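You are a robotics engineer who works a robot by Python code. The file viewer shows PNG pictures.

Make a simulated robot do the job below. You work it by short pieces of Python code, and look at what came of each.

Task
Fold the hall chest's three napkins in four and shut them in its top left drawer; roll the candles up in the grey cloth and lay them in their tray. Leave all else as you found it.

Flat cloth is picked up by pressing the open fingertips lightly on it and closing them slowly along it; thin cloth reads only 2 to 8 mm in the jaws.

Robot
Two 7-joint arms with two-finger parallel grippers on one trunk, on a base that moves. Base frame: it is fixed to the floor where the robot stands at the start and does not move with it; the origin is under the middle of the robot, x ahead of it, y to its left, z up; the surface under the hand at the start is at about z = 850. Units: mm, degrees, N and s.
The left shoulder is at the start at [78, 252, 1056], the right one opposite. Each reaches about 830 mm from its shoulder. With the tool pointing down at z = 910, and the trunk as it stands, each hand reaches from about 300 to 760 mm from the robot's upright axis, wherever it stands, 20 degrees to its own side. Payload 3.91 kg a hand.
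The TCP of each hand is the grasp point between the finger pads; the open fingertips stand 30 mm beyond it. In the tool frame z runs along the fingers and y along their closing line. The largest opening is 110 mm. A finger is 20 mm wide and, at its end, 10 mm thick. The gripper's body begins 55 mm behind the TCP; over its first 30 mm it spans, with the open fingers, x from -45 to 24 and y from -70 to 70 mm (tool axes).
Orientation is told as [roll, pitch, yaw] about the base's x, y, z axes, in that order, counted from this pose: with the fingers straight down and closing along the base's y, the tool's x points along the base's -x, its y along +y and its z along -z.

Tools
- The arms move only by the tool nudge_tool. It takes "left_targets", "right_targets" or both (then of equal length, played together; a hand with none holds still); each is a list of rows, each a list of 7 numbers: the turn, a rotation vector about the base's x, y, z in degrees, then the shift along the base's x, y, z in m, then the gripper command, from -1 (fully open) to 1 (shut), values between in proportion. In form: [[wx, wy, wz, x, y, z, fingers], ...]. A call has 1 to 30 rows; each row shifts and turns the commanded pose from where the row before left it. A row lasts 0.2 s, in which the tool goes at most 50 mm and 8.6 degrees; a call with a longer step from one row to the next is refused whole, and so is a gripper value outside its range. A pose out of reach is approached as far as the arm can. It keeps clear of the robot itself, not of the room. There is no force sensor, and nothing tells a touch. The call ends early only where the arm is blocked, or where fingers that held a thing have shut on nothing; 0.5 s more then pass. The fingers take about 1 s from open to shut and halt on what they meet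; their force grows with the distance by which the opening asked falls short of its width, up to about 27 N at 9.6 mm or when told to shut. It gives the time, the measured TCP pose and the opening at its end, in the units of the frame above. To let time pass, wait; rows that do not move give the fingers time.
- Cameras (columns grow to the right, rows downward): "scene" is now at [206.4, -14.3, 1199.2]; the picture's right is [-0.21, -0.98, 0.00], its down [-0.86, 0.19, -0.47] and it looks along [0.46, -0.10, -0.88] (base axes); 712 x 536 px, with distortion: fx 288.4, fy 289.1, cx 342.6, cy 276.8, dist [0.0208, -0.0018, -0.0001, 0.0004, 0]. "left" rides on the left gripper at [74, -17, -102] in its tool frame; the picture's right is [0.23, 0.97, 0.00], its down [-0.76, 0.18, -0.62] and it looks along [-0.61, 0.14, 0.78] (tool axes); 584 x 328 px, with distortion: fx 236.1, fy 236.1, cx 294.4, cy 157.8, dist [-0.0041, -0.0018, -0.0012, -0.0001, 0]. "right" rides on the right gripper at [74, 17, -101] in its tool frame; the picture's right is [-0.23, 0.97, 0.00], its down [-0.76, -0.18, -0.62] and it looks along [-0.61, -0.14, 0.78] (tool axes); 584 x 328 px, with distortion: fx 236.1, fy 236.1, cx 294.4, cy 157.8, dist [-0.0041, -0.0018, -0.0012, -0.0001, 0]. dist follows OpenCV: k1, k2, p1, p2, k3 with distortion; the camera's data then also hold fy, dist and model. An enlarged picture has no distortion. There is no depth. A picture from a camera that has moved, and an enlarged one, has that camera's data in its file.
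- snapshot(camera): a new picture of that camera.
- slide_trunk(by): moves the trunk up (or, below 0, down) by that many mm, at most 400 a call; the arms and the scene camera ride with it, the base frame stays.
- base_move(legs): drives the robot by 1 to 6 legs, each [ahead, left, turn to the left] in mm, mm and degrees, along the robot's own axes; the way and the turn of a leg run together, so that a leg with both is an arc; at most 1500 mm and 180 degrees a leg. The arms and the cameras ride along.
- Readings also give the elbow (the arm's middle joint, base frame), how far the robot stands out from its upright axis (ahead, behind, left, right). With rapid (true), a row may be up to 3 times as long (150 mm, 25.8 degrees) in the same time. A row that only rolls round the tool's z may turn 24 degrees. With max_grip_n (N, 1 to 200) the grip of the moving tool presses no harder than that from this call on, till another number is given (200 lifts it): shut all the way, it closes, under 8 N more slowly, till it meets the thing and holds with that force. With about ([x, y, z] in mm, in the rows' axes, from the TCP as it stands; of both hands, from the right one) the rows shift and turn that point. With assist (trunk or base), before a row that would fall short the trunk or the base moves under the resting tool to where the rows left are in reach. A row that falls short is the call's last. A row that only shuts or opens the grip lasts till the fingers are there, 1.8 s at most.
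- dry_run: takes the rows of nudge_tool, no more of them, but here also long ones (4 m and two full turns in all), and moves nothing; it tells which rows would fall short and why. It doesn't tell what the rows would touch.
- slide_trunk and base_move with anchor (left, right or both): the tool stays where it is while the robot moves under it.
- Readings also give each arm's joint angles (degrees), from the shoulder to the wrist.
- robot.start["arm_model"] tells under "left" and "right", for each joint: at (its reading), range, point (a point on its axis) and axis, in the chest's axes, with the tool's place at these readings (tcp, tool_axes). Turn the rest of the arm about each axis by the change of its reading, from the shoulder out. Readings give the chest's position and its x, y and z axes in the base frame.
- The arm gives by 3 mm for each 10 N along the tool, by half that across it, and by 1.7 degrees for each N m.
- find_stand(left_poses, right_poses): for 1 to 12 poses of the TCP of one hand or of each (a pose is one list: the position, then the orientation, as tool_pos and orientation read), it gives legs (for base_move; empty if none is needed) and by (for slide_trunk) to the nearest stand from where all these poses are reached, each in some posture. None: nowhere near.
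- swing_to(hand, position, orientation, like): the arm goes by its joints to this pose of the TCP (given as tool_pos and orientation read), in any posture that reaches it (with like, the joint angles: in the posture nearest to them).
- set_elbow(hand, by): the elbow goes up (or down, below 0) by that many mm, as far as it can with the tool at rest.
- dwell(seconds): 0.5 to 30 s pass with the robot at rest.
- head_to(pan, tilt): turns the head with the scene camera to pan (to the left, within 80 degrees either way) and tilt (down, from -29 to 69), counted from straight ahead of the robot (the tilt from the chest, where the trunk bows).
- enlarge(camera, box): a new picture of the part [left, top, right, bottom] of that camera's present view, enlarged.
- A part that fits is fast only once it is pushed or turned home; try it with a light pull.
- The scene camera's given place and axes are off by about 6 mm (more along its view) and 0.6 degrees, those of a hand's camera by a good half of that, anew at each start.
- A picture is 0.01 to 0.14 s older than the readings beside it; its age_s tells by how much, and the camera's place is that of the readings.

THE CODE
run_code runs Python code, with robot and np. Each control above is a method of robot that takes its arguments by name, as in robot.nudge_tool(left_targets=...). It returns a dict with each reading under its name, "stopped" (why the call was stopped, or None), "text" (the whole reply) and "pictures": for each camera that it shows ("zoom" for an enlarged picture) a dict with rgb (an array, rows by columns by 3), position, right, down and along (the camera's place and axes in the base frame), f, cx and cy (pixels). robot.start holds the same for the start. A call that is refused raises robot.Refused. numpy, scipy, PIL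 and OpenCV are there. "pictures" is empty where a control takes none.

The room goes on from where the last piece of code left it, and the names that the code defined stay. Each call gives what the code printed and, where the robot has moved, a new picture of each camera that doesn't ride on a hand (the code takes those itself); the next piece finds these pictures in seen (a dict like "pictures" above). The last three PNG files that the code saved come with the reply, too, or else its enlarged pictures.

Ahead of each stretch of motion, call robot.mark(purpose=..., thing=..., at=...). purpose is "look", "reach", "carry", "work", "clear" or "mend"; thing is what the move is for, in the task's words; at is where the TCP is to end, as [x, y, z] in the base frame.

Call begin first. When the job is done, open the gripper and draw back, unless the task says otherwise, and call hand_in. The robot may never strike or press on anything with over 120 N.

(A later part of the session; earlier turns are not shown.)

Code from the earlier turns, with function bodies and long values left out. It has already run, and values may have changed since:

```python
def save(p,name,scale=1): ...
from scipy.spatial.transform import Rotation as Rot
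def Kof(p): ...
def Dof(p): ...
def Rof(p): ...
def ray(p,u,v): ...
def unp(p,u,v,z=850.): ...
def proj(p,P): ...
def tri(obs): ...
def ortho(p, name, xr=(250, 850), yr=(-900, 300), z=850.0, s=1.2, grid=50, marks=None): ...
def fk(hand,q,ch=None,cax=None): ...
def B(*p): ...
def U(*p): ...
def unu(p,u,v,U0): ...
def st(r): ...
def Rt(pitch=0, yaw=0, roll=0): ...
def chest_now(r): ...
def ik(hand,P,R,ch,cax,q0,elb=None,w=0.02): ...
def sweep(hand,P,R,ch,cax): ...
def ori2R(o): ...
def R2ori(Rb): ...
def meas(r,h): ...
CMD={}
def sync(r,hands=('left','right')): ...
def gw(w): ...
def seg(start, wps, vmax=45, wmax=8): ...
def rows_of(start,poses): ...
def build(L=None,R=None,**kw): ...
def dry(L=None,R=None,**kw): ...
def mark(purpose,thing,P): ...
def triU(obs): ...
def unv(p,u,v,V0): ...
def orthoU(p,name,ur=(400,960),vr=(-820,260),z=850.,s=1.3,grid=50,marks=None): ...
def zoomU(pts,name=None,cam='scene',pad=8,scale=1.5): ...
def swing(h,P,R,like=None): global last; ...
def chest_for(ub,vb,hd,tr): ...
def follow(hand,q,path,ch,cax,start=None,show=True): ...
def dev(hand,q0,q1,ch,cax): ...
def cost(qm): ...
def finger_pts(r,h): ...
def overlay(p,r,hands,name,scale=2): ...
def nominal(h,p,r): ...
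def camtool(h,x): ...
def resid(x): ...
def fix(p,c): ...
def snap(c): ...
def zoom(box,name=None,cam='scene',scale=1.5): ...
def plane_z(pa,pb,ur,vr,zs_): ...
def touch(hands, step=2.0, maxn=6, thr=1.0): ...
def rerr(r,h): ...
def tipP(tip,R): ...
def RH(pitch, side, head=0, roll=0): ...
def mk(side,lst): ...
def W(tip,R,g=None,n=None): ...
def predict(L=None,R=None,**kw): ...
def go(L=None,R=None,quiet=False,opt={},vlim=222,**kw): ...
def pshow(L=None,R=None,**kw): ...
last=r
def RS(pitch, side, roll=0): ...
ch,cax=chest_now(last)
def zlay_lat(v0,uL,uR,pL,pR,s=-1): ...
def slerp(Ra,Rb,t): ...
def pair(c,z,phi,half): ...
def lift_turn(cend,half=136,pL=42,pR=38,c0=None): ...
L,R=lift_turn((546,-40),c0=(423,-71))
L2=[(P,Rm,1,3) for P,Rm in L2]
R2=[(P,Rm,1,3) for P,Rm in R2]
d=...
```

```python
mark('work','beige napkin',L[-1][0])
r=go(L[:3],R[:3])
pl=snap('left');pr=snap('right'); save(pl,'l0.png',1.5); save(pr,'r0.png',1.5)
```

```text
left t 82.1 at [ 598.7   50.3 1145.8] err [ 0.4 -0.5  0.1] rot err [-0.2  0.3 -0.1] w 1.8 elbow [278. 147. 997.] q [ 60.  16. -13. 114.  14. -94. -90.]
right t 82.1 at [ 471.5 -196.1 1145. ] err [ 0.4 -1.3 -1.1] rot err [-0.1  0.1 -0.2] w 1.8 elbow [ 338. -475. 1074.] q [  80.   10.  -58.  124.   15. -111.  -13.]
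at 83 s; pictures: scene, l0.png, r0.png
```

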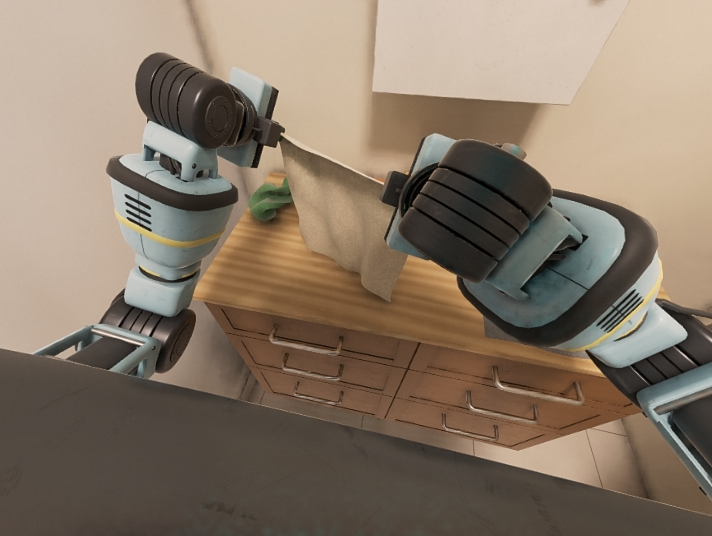

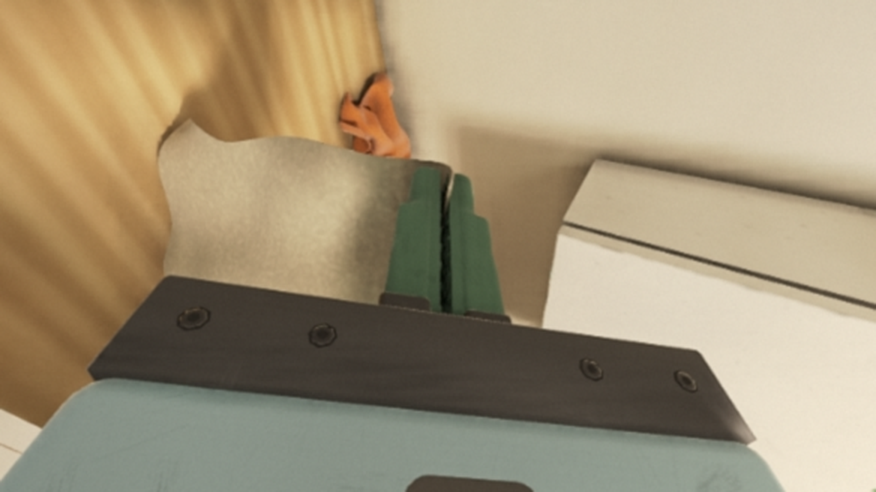

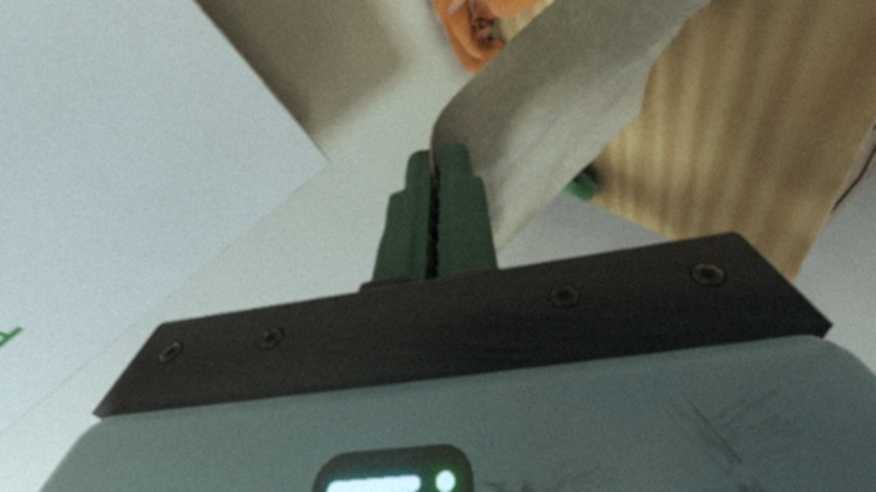

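```python
r=go(L[3:],R[3:])
pl=snap('left');pr=snap('right'); save(pl,'l0.png',1.5); save(pr,'r0.png',1.5)
```

```text
left t 86.9 at [ 661.1  -40.4 1183.9] err [-0.9 -0.4 -0.4] rot err [0.1 0.5 0.2] w 1.8 elbow [ 357.  127. 1139.] q [  91.   14.  -40.   82.   30.  -99. -144.]
right t 86.9 at [ 393.3  -41.3 1184.1] err [ 1.8 -1.3 -1.5] rot err [-0.1  0.  -0.5] w 1.8 elbow [ 338. -342. 1316.] q [ 126.  -12.  -83.   94.   71. -102.  103.]
at 88 s; pictures: scene, l0.png, r0.png
```

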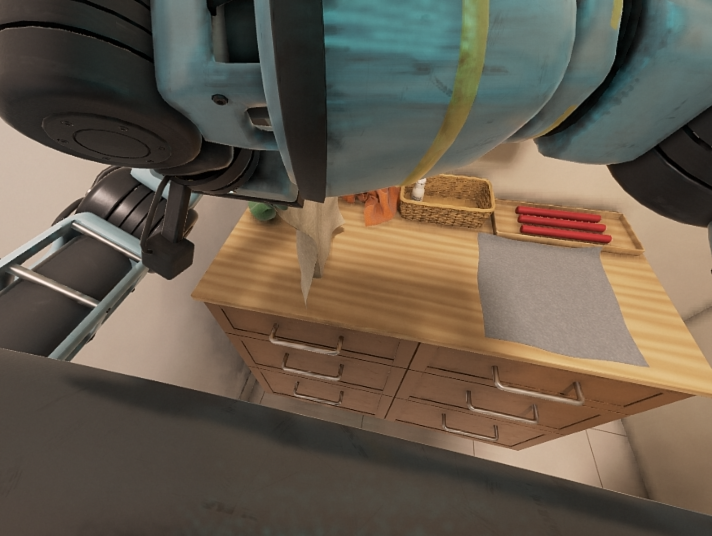

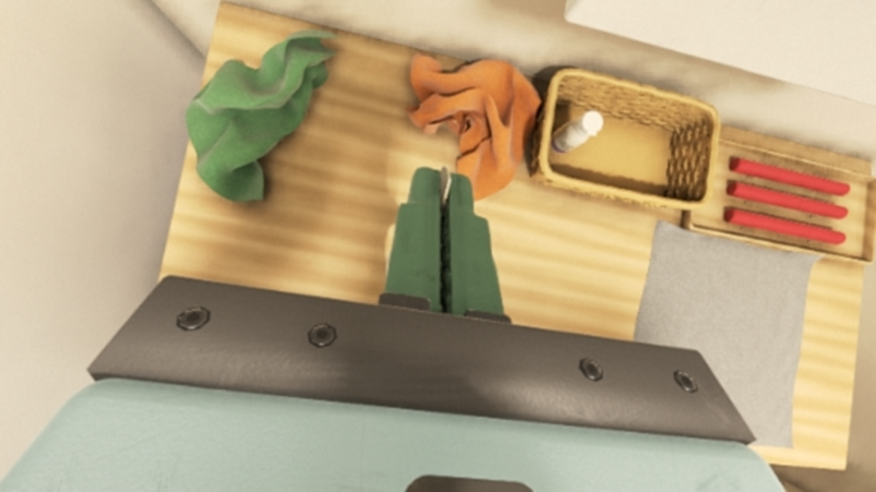

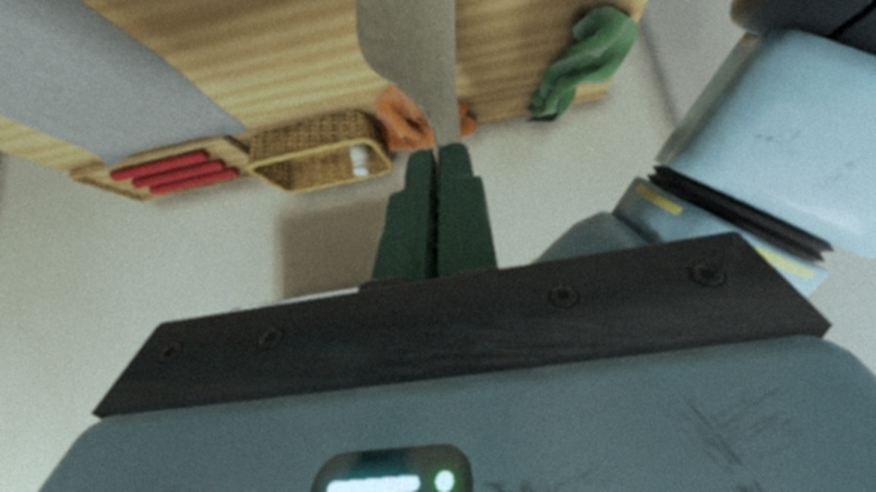

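```python
ps=snap('scene'); print('near bottom corner',[unv(ps,306,305,v).round() for v in (-30,-45,-60)])
def lat(v,z,pl_,pr_,rl=0,rr=0,n=None,uL=682,uR=410,g=1):
    return W((uL,v,z),RS(pl_,'left',rl),g,n),W((uR,v,z),RS(pr_,'right',rr),g,n)
wp=[lat(-62,1140,38,30,n=2),lat(-130,1085,33,22,n=4),lat(-245,985,28,14,-5,0,n=6)]
L=[w[0] for w in wp];R=[w[1] for w in wp]
pshow(L,R); d=dry(L,R)
if 'every row' in d['text']:
    r=go(L,R)
    pl=snap('left');pr=snap('right'); save(pl,'l0.png',1.5); save(pr,'r0.png',1.5)
    zs=zoomU([(380,60,850),(380,-300,850),(740,60,850),(740,-300,850)],'zs.png')
```

```text
near bottom corner [array([449., -30., 867.]), array([417., -45., 921.]), array([385., -60., 976.])]
left max err 0.0 elbow v -32.0 119.0 min z 1119.0 end [ 345.  -32. 1124.] q end [  88.  -13.  -48.   45.   27.  -80. -139.]
right max err 0.0 elbow v -554.0 -353.0 min z 1198.0 end [ 350. -554. 1198.] q end [105.  25. -90. 119.  73. -91.  94.]
dry 12 rows: every row is in reach
left t 93.2 at [ 668.1 -244.1 1011.3] err [ 0.1 -1.7 -0.1] rot err [ 0.1 -0.1  0.2] w 1.8 elbow [ 345.  -34. 1126.] q [  88.  -13.  -48.   44.   27.  -80. -138.]
right t 93.2 at [ 403.3 -246.6 1012.7] err [ 0.6 -1.6 -1.4] rot err [ 0.1 -0.2 -0.2] w 1.8 elbow [ 350. -555. 1206.] q [106.  25. -92. 119.  74. -90.  94.]
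at 94 s; pictures: scene, l0.png, r0.png, zs.png
```

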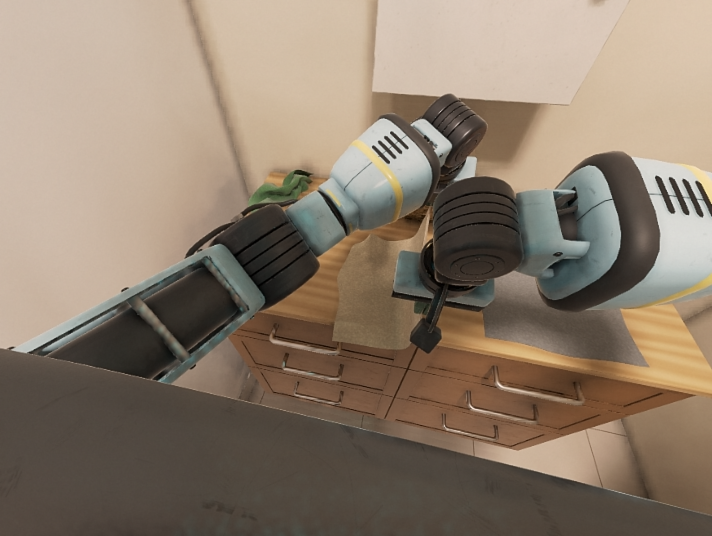

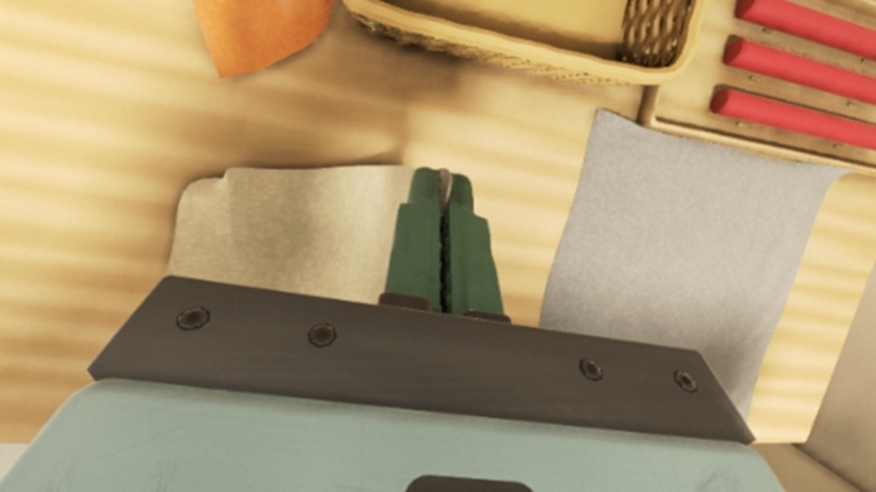

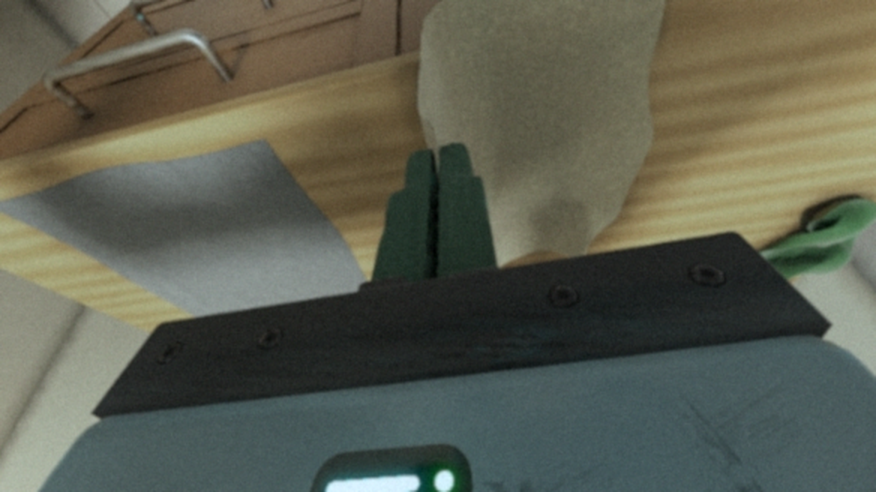

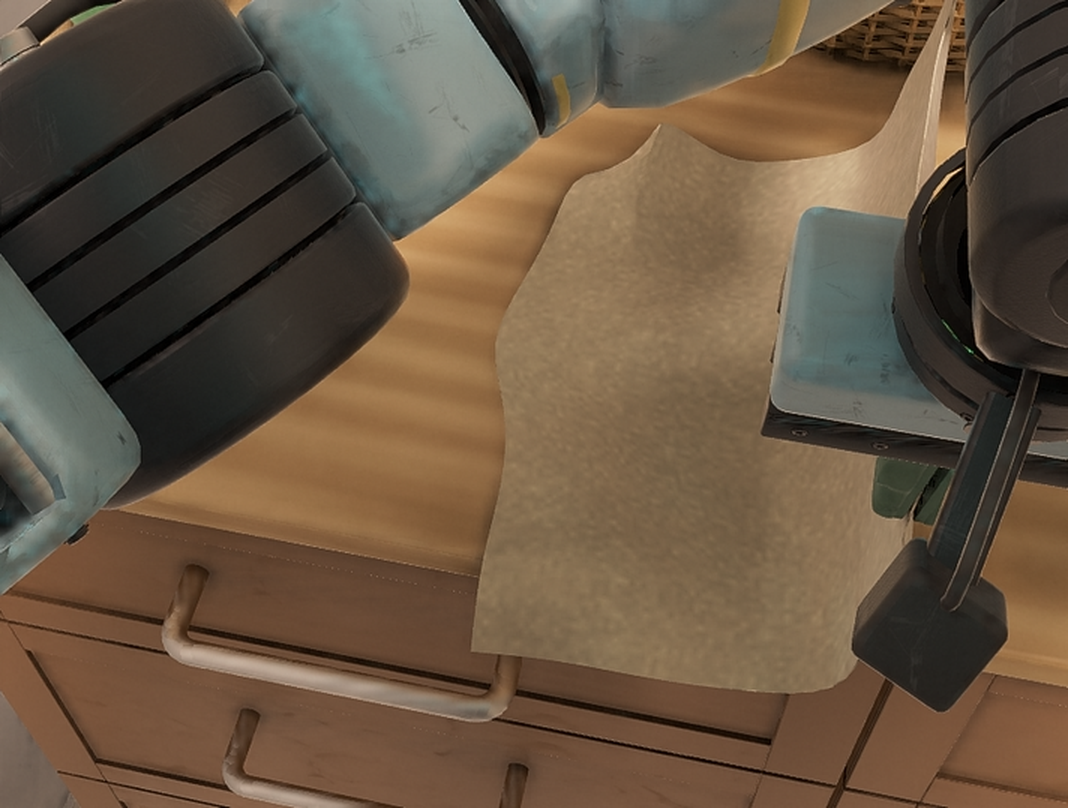

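```python
orthoU(zs,'o2.png',vr=(-330,60),s=2,ur=(350,760),z=849)
orthoU(pl,'o1.png',vr=(-330,60),s=2,ur=(350,760),z=849)
za=zoom([90,80,250,190],'za.png','left')
```

```text
at 94 s; pictures: o2.png, o1.png, za.png
```

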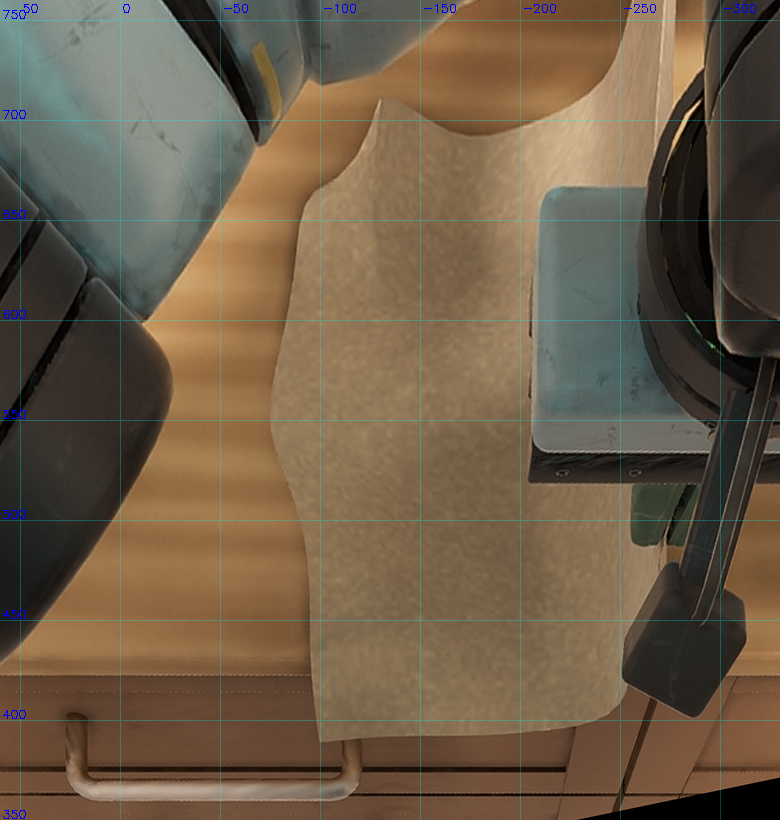

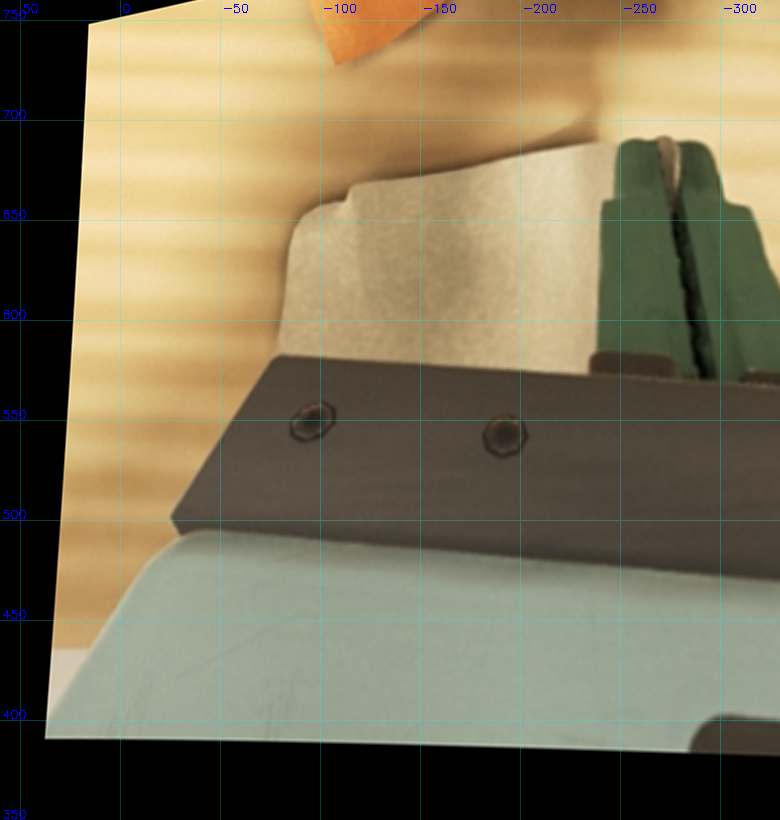

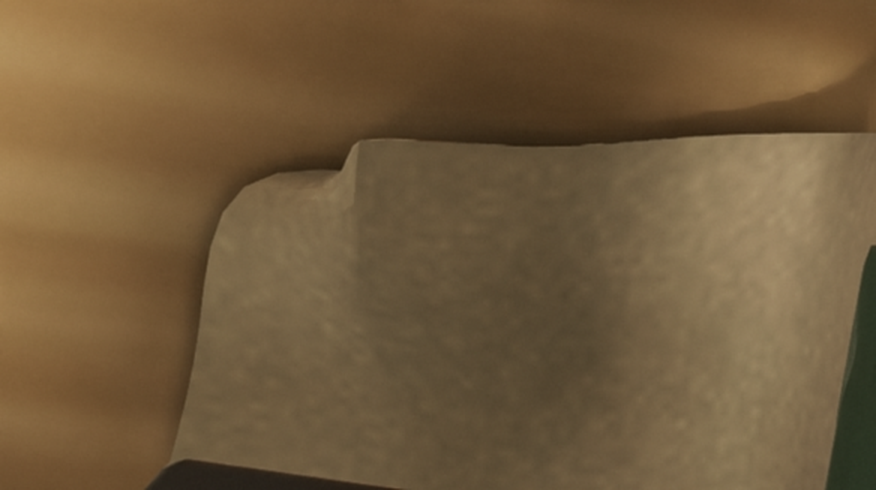

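```python
mark('work','beige napkin',(668,-375,1011))
r=robot.base_move(legs=[[0,-130,0]]); last=r; sync(r); st(r)
pl=snap('left');pr=snap('right')
zs=zoomU([(380,-80,850),(380,-420,850),(740,-80,850),(740,-420,850)],'zs.png')
orthoU(zs,'o2.png',vr=(-460,-70),s=2,ur=(350,760),z=849)
za=zoom([90,80,250,190],'za.png','left')
```

```text
stopped None; time_s 96.2; robot x, y, heading [-28.0, -317.0, -5.7]; stands out [700.0, 280.0, 320.0, 420.0]; chest position [-12.4, -319.2, 1219.0]; chest axes [[0.9489, -0.0927, -0.3016], [0.0974, 0.9952, 0.0005], [0.3001, -0.0299, 0.9534]]; trunk travel left (down, up) [-468.0, 46.0]; head pan, tilt [11.9, 51.9]; 
left uvz [ 667.4 -375.2 1011. ] ori [4.8, 27.9, 174.7] w 1.8 elbow [ 344. -164. 1126.] q [88.1, -12.9, -48.1, 44.0, 26.9, -80.2, -138.2]
right uvz [ 402.8 -377.2 1012.9] ori [0.0, -14.1, -5.6] w 1.8 elbow [ 349. -685. 1206.] q [106.4, 24.9, -91.7, 119.3, 74.0, -89.7, 94.6]
at 96 s; pictures: scene, zs.png, o2.png, za.png
```

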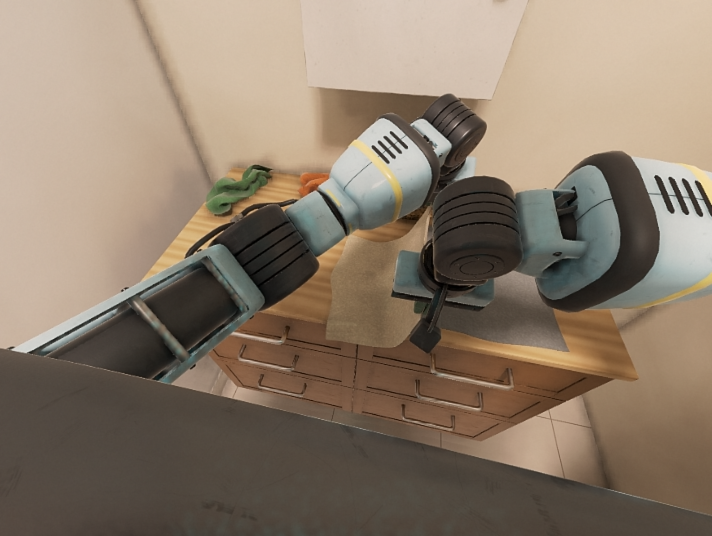

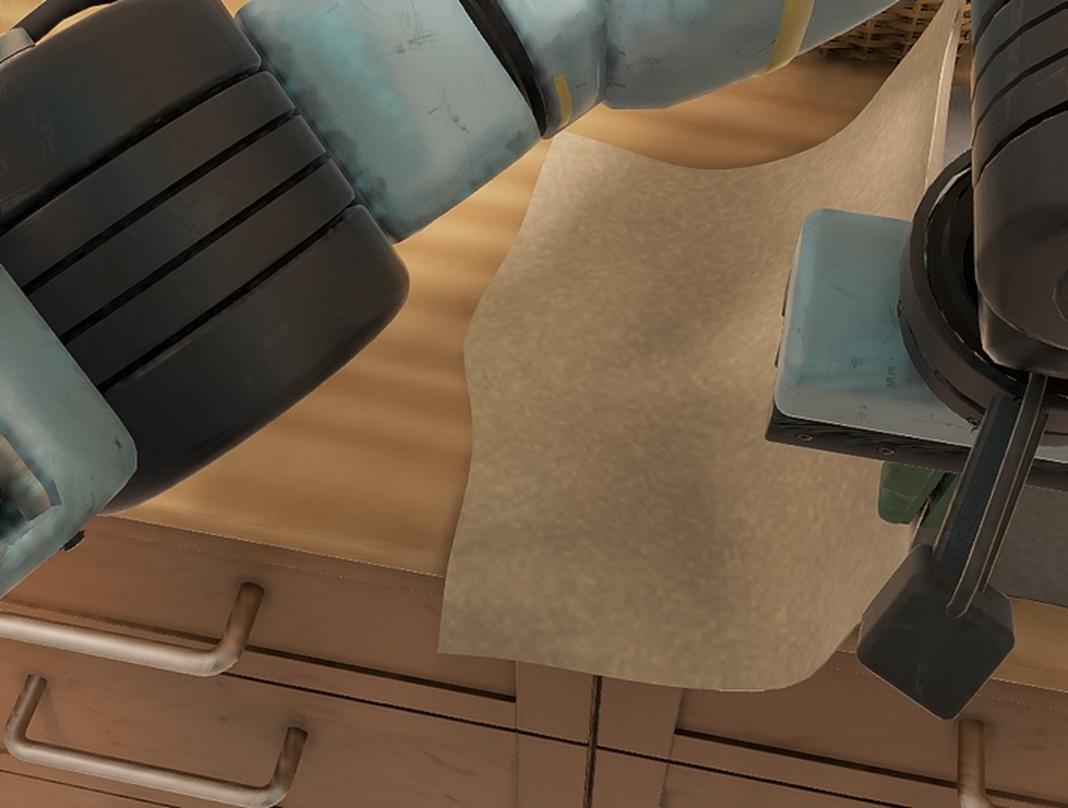

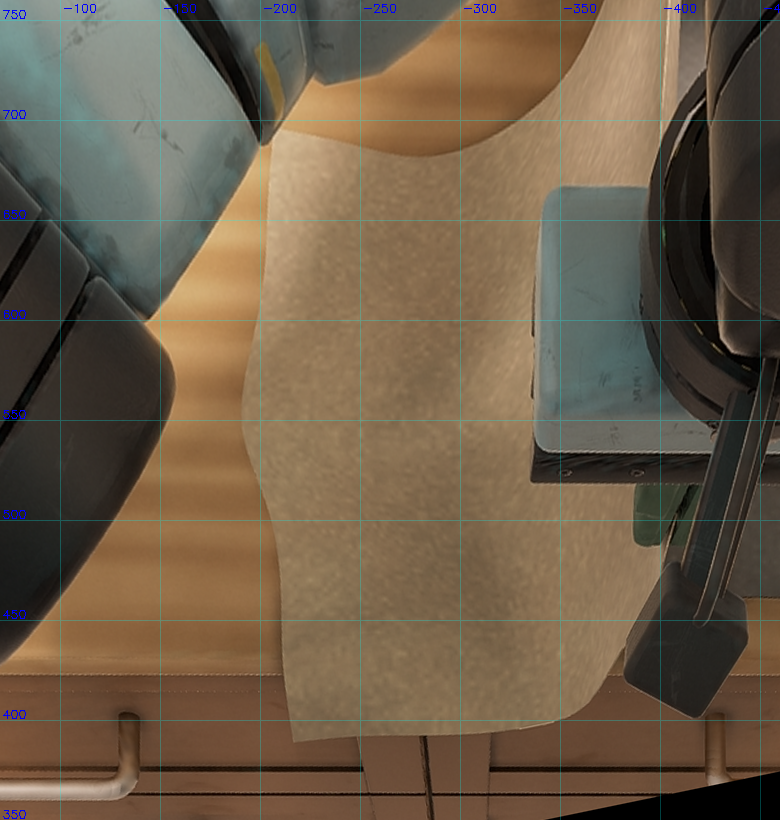

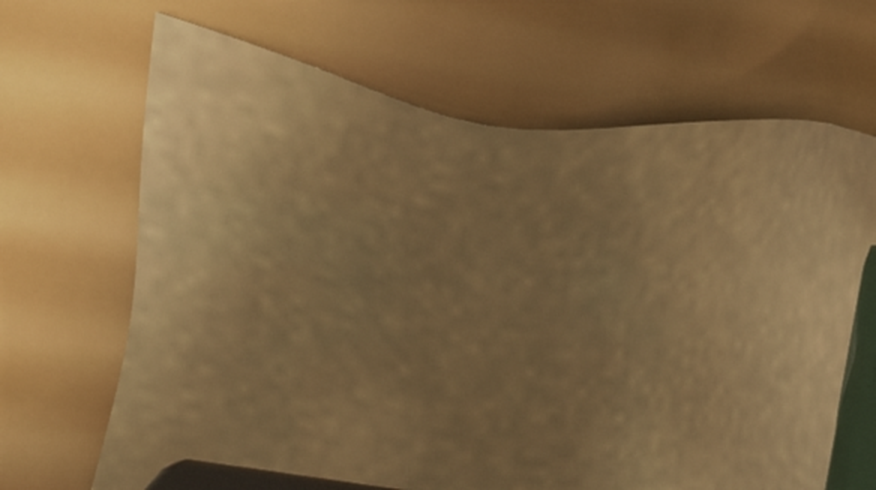

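```python
def lat2(vL,vR,z,pl_,pr_,rl=0,rr=0,n=None,uL=682,uR=409,g=1,dz=0):
    return W((uL,vL,z+dz),RS(pl_,'left',rl),g,n),W((uR,vR,z),RS(pr_,'right',rr),g,n)
wp=[lat2(-345,-348,958,27,14,-10,-3,2),lat2(-285,-290,932,25,14,-20,-8,3),lat2(-243,-250,890,24,14,-28,-14,3,dz=2),lat2(-228,-236,862,23,14,-30,-16,3,dz=4)]
L=[w[0] for w in wp];R=[w[1] for w in wp]
pshow(L,R); d=dry(L,R)
if 'every row' in d['text']:
    mark('work','beige napkin',L[-1][0])
    r=go(L,R)
    pl=snap('left');pr=snap('right'); save(pl,'l0.png',1.5); save(pr,'r0.png',1.5)
    zs=zoomU([(380,-80,850),(380,-420,850),(740,-80,850),(740,-420,850)],'zs.png')
```

```text
left max err 0.0 elbow v -143.0 -25.0 min z 1028.0 end [ 313.  -25. 1029.] q end [  70.   10.  -34.   54.   55.  -67. -169.]
right max err 0.0 elbow v -665.0 -474.0 min z 1144.0 end [ 347. -474. 1144.] q end [  96.  -12. -104.   79.   69.  -94.   97.]
dry 11 rows: every row is in reach
left t 98.8 at [ 670.8 -211.6  889.8] err [-1.   1.4 -0.1] rot err [-0.3 -0.   0.2] w 1.8 elbow [ 312.  -26. 1027.] q [  69.   10.  -33.   54.   54.  -67. -169.]
right t 98.8 at [ 403.6 -228.   890.6] err [ 1.6 -0.3  0.6] rot err [ 0.1 -0.2 -0.1] w 1.8 elbow [ 346. -475. 1142.] q [  96.  -12. -104.   79.   68.  -94.   96.]
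at 100 s; pictures: scene, l0.png, r0.png, zs.png
```

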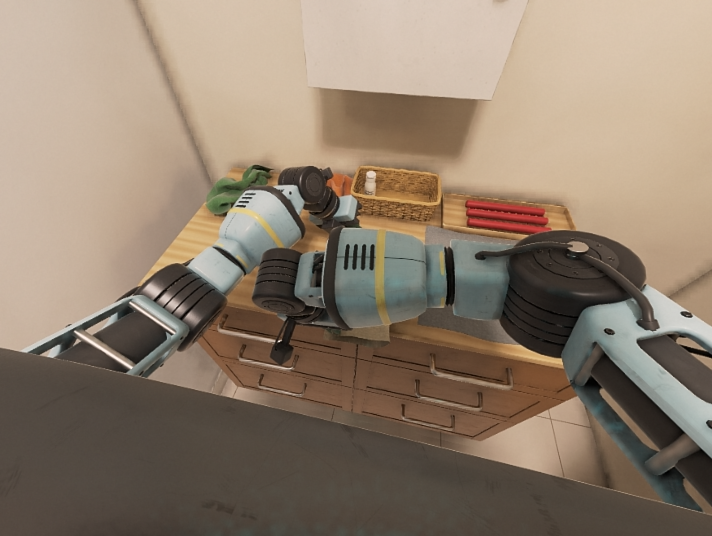

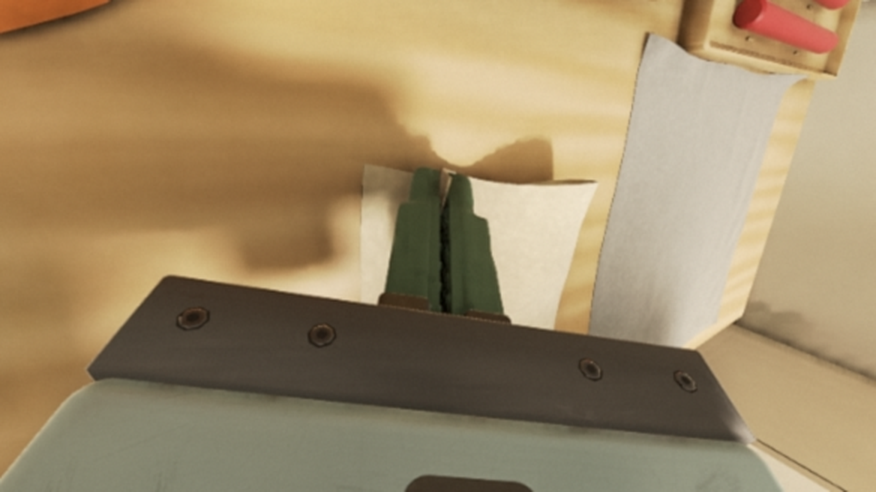

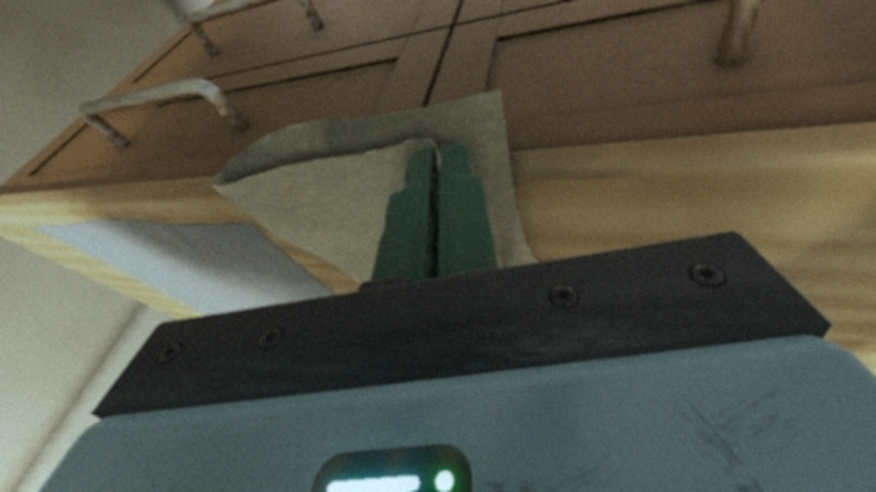

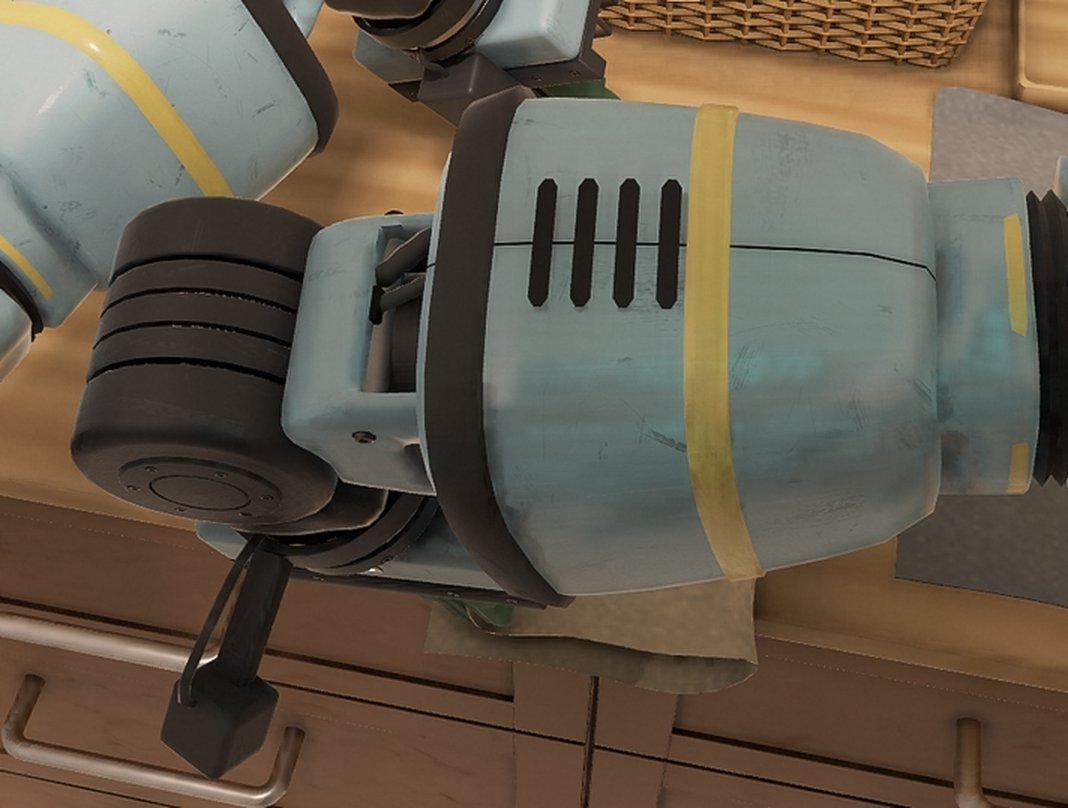

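```python
print('far bottom corner',U(unp(pl,364/1.5,165/1.5,849)).round(1),'crease',U(unp(pl,598/1.5,182/1.5,858)).round(1))
print('near bottom corner',[U(unp(pr,499/1.5,90/1.5,z)).round(1) for z in (849,840,830)],'crease',U(unp(pr,214/1.5,185/1.5,860)).round(1))
print('tips',[ (meas(last,h)[0]+meas(last,h)[1][:,2]*30).round(1) for h in ('left','right')])
zoom([220,80,420,190],'zl.png','left');zoom([130,40,380,190],'zr.png','right');
```

```text
far bottom corner [ 690.6 -200.6  849. ] crease [ 672.8 -348.   858. ]
near bottom corner [array([ 387.3, -211. ,  849. ]), array([ 392.9, -213.1,  840. ]), array([ 399.2, -215.4,  830. ])] crease [ 413.4 -373.1  860. ]
tips [array([ 681. , -226.7,  866. ]), array([ 410.6, -236.2,  862.6])]
at 100 s; pictures: zl.png, zr.png
```

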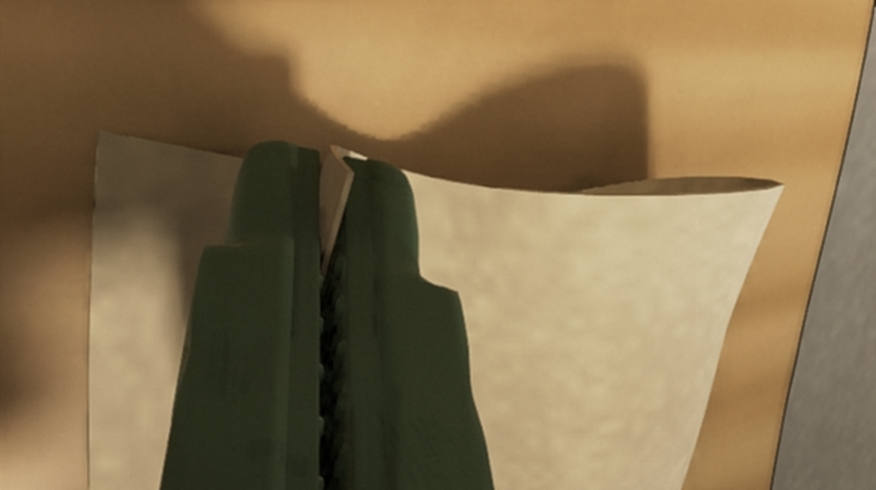

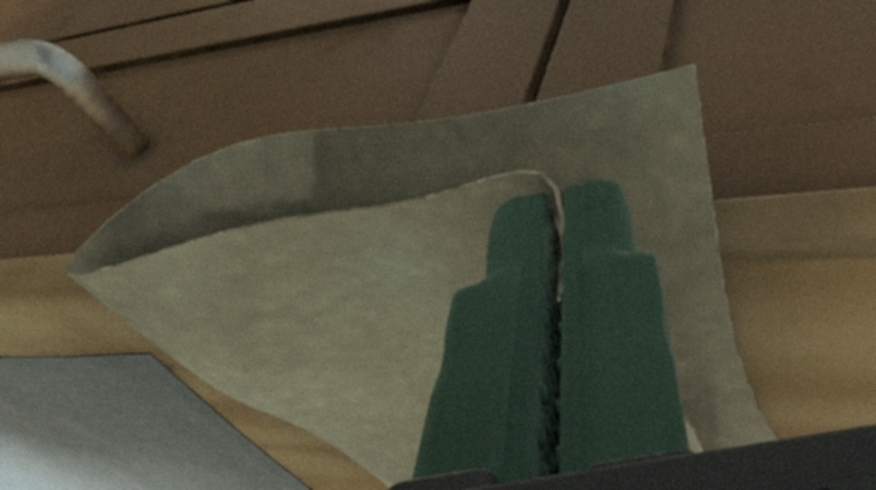

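```python
wp=[lat2(-219,-226,862,23,14,-30,-16,3,dz=7,g=gw(22)),lat2(-192,-200,866,23,14,-28,-14,3,dz=7,g=gw(22)),lat2(-165,-190,925,28,20,-15,-5,3,g=gw(30))]
L=[w[0] for w in wp];R=[w[1] for w in wp]
mark('clear','beige napkin',L[-1][0])
r=go(L,R)
pl=snap('left');pr=snap('right'); save(pl,'l0.png',1.5); save(pr,'r0.png',1.5)
zs=zoomU([(380,-80,850),(380,-420,850),(740,-80,850),(740,-420,850)],'zs.png')
```

```text
left t 101.9 at [ 667.8 -156.2  950.9] err [-0.6  1.1  0.3] rot err [ 0.1  0.1 -0.1] w 29.7 elbow [ 310.   18. 1038.] q [  71.   18.  -37.   71.   42.  -77. -156.]
right t 101.9 at [ 398.7 -187.1  953.7] err [-0.1  0.3  0.6] rot err [ 0.1 -0.  -0.1] w 30.4 elbow [ 353. -475. 1175.] q [102. -12. -99.  87.  66. -91. 101.]
at 102 s; pictures: scene, l0.png, r0.png, zs.png
```

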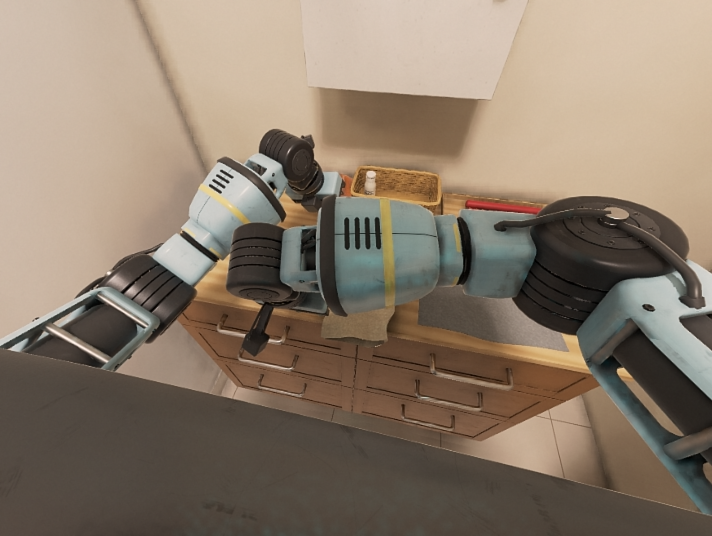

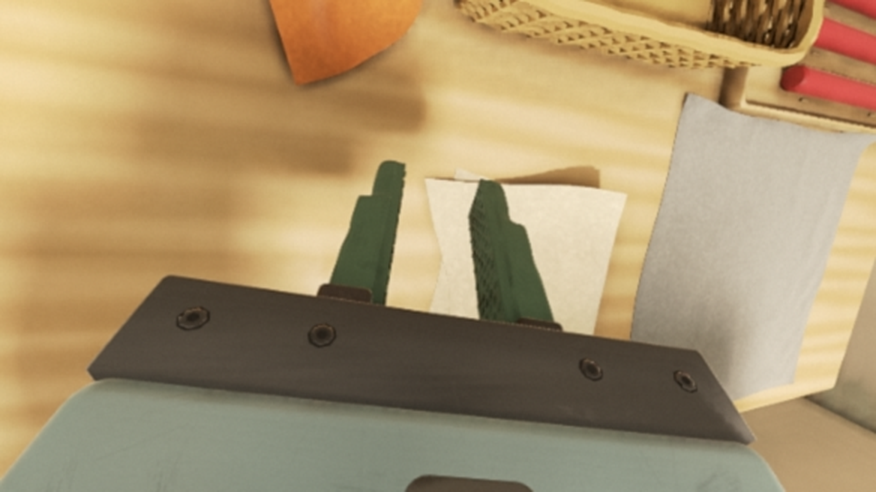

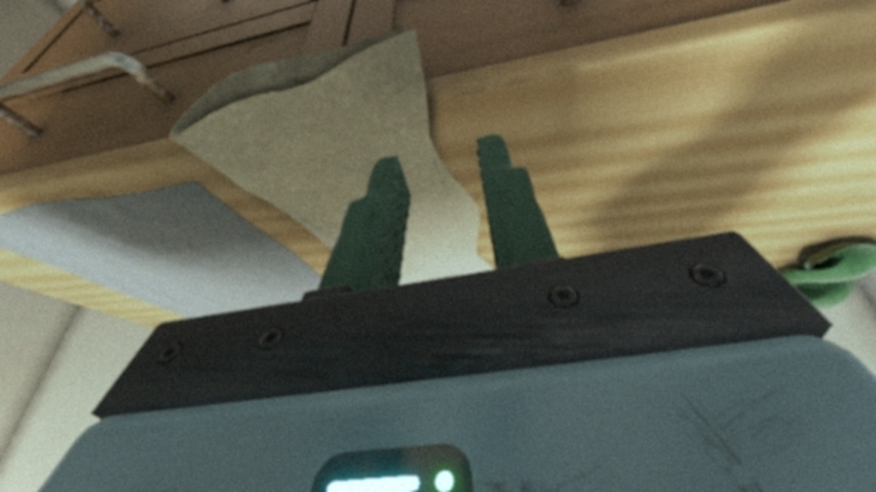

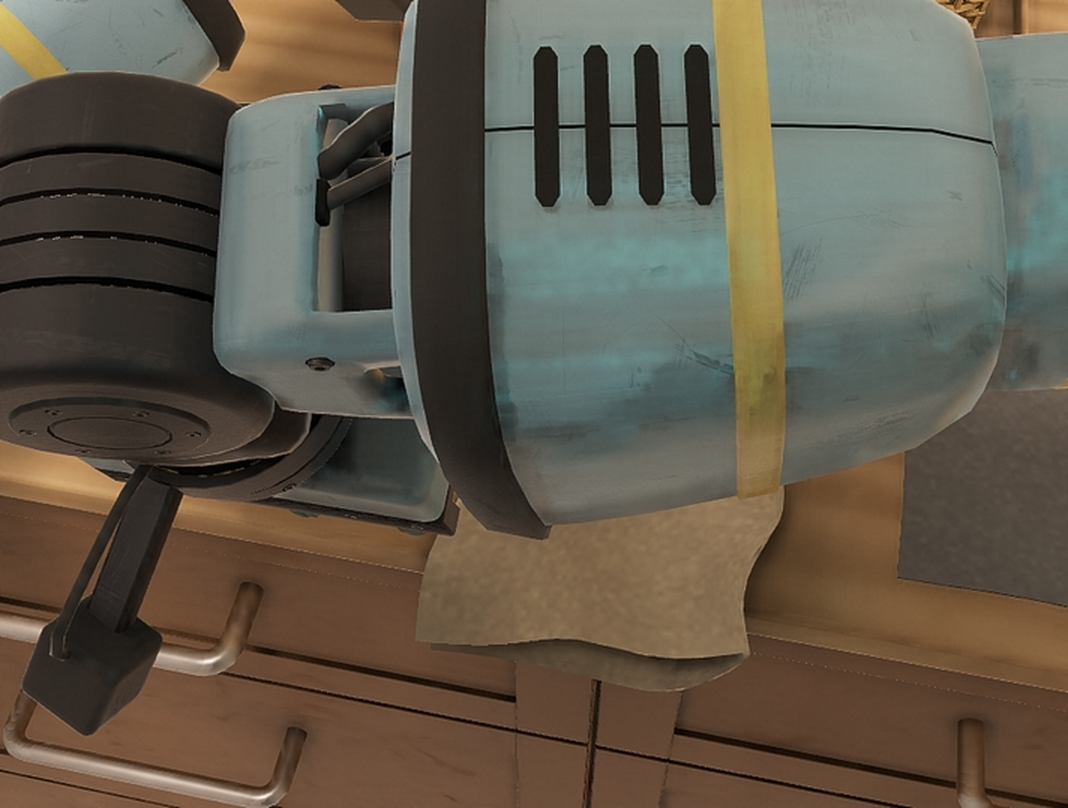

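```python
RL,RR=RH(66,'left',-18),RH(66,'right',18)
L=[W((600,-165,950),slerp(CMD['left']['R'],RL,0.35),gw(30),5),W((450,-195,925),slerp(CMD['left']['R'],RL,0.8),gw(30),5),W((385,-214,890),RL,gw(45),3),W((380,-214,858),RL,gw(60),2)]
R=[W((420,-330,930),slerp(CMD['right']['R'],RR,0.35),gw(30),5),W((400,-365,915),slerp(CMD['right']['R'],RR,0.75),gw(30),5),W((384,-362,890),RR,gw(45),3),W((380,-362,858),RR,gw(60),2)]
pshow(L,R); d=dry(L,R)
if 'every row' in d['text']:
    mark('reach','beige napkin',L[-1][0])
    r=go(L,R)
    pl=snap('left');pr=snap('right'); save(pl,'l0.png',1.5); save(pr,'r0.png',1.5)
    zs=zoomU([(360,-150,850),(360,-420,850),(720,-150,850),(720,-420,850)])
    orthoU(zs,'o2.png',vr=(-460,-70),s=2,ur=(350,760),z=852)
```

```text
left max err 0.0 elbow v -62.0 53.0 min z 885.0 end [-103.  -58.  909.] q end [-12.   3. -19. 132.  -6. -37. -91.]
right max err 0.0 elbow v -600.0 -495.0 min z 1136.0 end [ 359. -600. 1136.] q end [  98.    8. -144.  127.  -10.  -99.   43.]
dry 15 rows: every row is in reach
Traceback (most recent call last):
  File "code58", line 8, in <module>
    r=go(L,R)
  File "code41", line 16, in go
    return go0(L,R,quiet,opt,**kw)
  File "code10", line 44, in go
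    r=robot.nudge_tool(**{h+'_targets':rows_of(CMD[h],ps[h][i:i+30]) for h in ps},**opt); last=r
Refused: row 6 steps farther than a row can; nothing moved
at 102 s; pictures: scene
```

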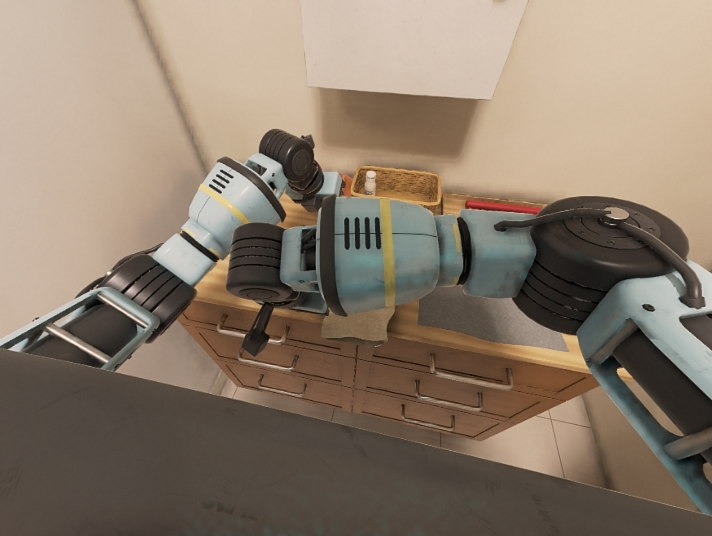

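```python
def synced(L,R,vmax=45,wmax=8.2):
    outs={'left':[],'right':[]}; cur={h:(CMD[h]['P'],CMD[h]['R']) for h in outs}; lists={'left':L,'right':R}
    m=len(L if L is not None else R)
    for i in range(m):
        n=1; ws={}
        for h,l in lists.items():
            if l is None: continue
            w=list(l[i])+[None]*(4-len(l[i])); P=cur[h][0] if w[0] is None else np.array(w[0],float); Rm=cur[h][1] if w[1] is None else w[1]
            ang=np.degrees(np.linalg.norm(Rot.from_matrix(Rm@cur[h][1].T).as_rotvec()))
            n=max(n,w[3] or 1,int(np.ceil(np.linalg.norm(P-cur[h][0])/vmax)),int(np.ceil(ang/wmax))); ws[h]=(P,Rm,w[2]); cur[h]=(P,Rm)
        for h in ws: outs[h].append(ws[h]+(n,))
    return (outs['left'] if L is not None else None),(outs['right'] if R is not None else None)
def mv(L=None,R=None,check=True,**kw):
    L,R=synced(L,R)
    if check:
        ps=build(L,R); n=len(list(ps.values())[0]); k=int(np.ceil(n/30)); idx=sorted(set(list(range(k-1,n,k))+[n-1]))[-30:]
        d=robot.dry_run(**{h+'_targets':rows_of(CMD[h],[ps[h][i] for i in idx]) for h in ps})
        if 'every row' not in d['text']: raise RuntimeError('dry run: '+d['text'])
    return go(L,R,**kw)
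def elbow(h,by):
    global last
    r=robot.set_elbow(hand=h,by=by); last=r; print(h,'elbow',U(r[h+'_elbow']).round(),'q',np.round(r[h+'_joint angles']),r['stopped'])
    if r['stopped']: sync(r,[h])
def hands(sc=1.5):
    global pl,pr
    pl=snap('left');pr=snap('right'); save(pl,'l0.png',sc); save(pr,'r0.png',sc)
r=mv(L[:2],R[:2])
elbow('right',-140)
r=mv(L[2:],R[2:])
hands()
zs=zoomU([(360,-150,850),(360,-420,850),(720,-150,850),(720,-420,850)])
orthoU(zs,'o2.png',vr=(-460,-70),s=2,ur=(350,760),z=852)
```

```text
left t 104.6 at [ 425.7 -183.9  940.9] err [-0.4  0.7  1. ] rot err [-0.1 -0.2  0.1] w 29.7 elbow [ 34.   9. 887.] q [ 12.  15. -19. 135.   8. -64. -96.]
right t 104.6 at [ 374.6 -366.7  931.4] err [0.  0.5 0.6] rot err [-0.1 -0.   0.1] w 30.4 elbow [ 365. -535. 1252.] q [ 118.   -3. -139.  132.   25.  -95.   77.]
right elbow [ 346. -647. 1115.] q [  93.   17. -118.  132.    6. -105.   43.] None
left t 107.9 at [ 354.2 -205.7  870.8] err [ 0.3 -0.1  0.6] rot err [ 0.2 -0.2 -0.1] w 59.8 elbow [-90. -27. 906.] q [-10.   9. -23. 132. -12. -38. -81.]
right t 107.9 at [ 353.8 -370.2  871.2] err [-0.1  0.3  1. ] rot err [-0.3  0.  -0.2] w 60.5 elbow [ 318. -677. 1069.] q [  84.   22. -128.  127.  -21.  -94.   22.]
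at 108 s; pictures: scene, l0.png, r0.png, o2.png
```

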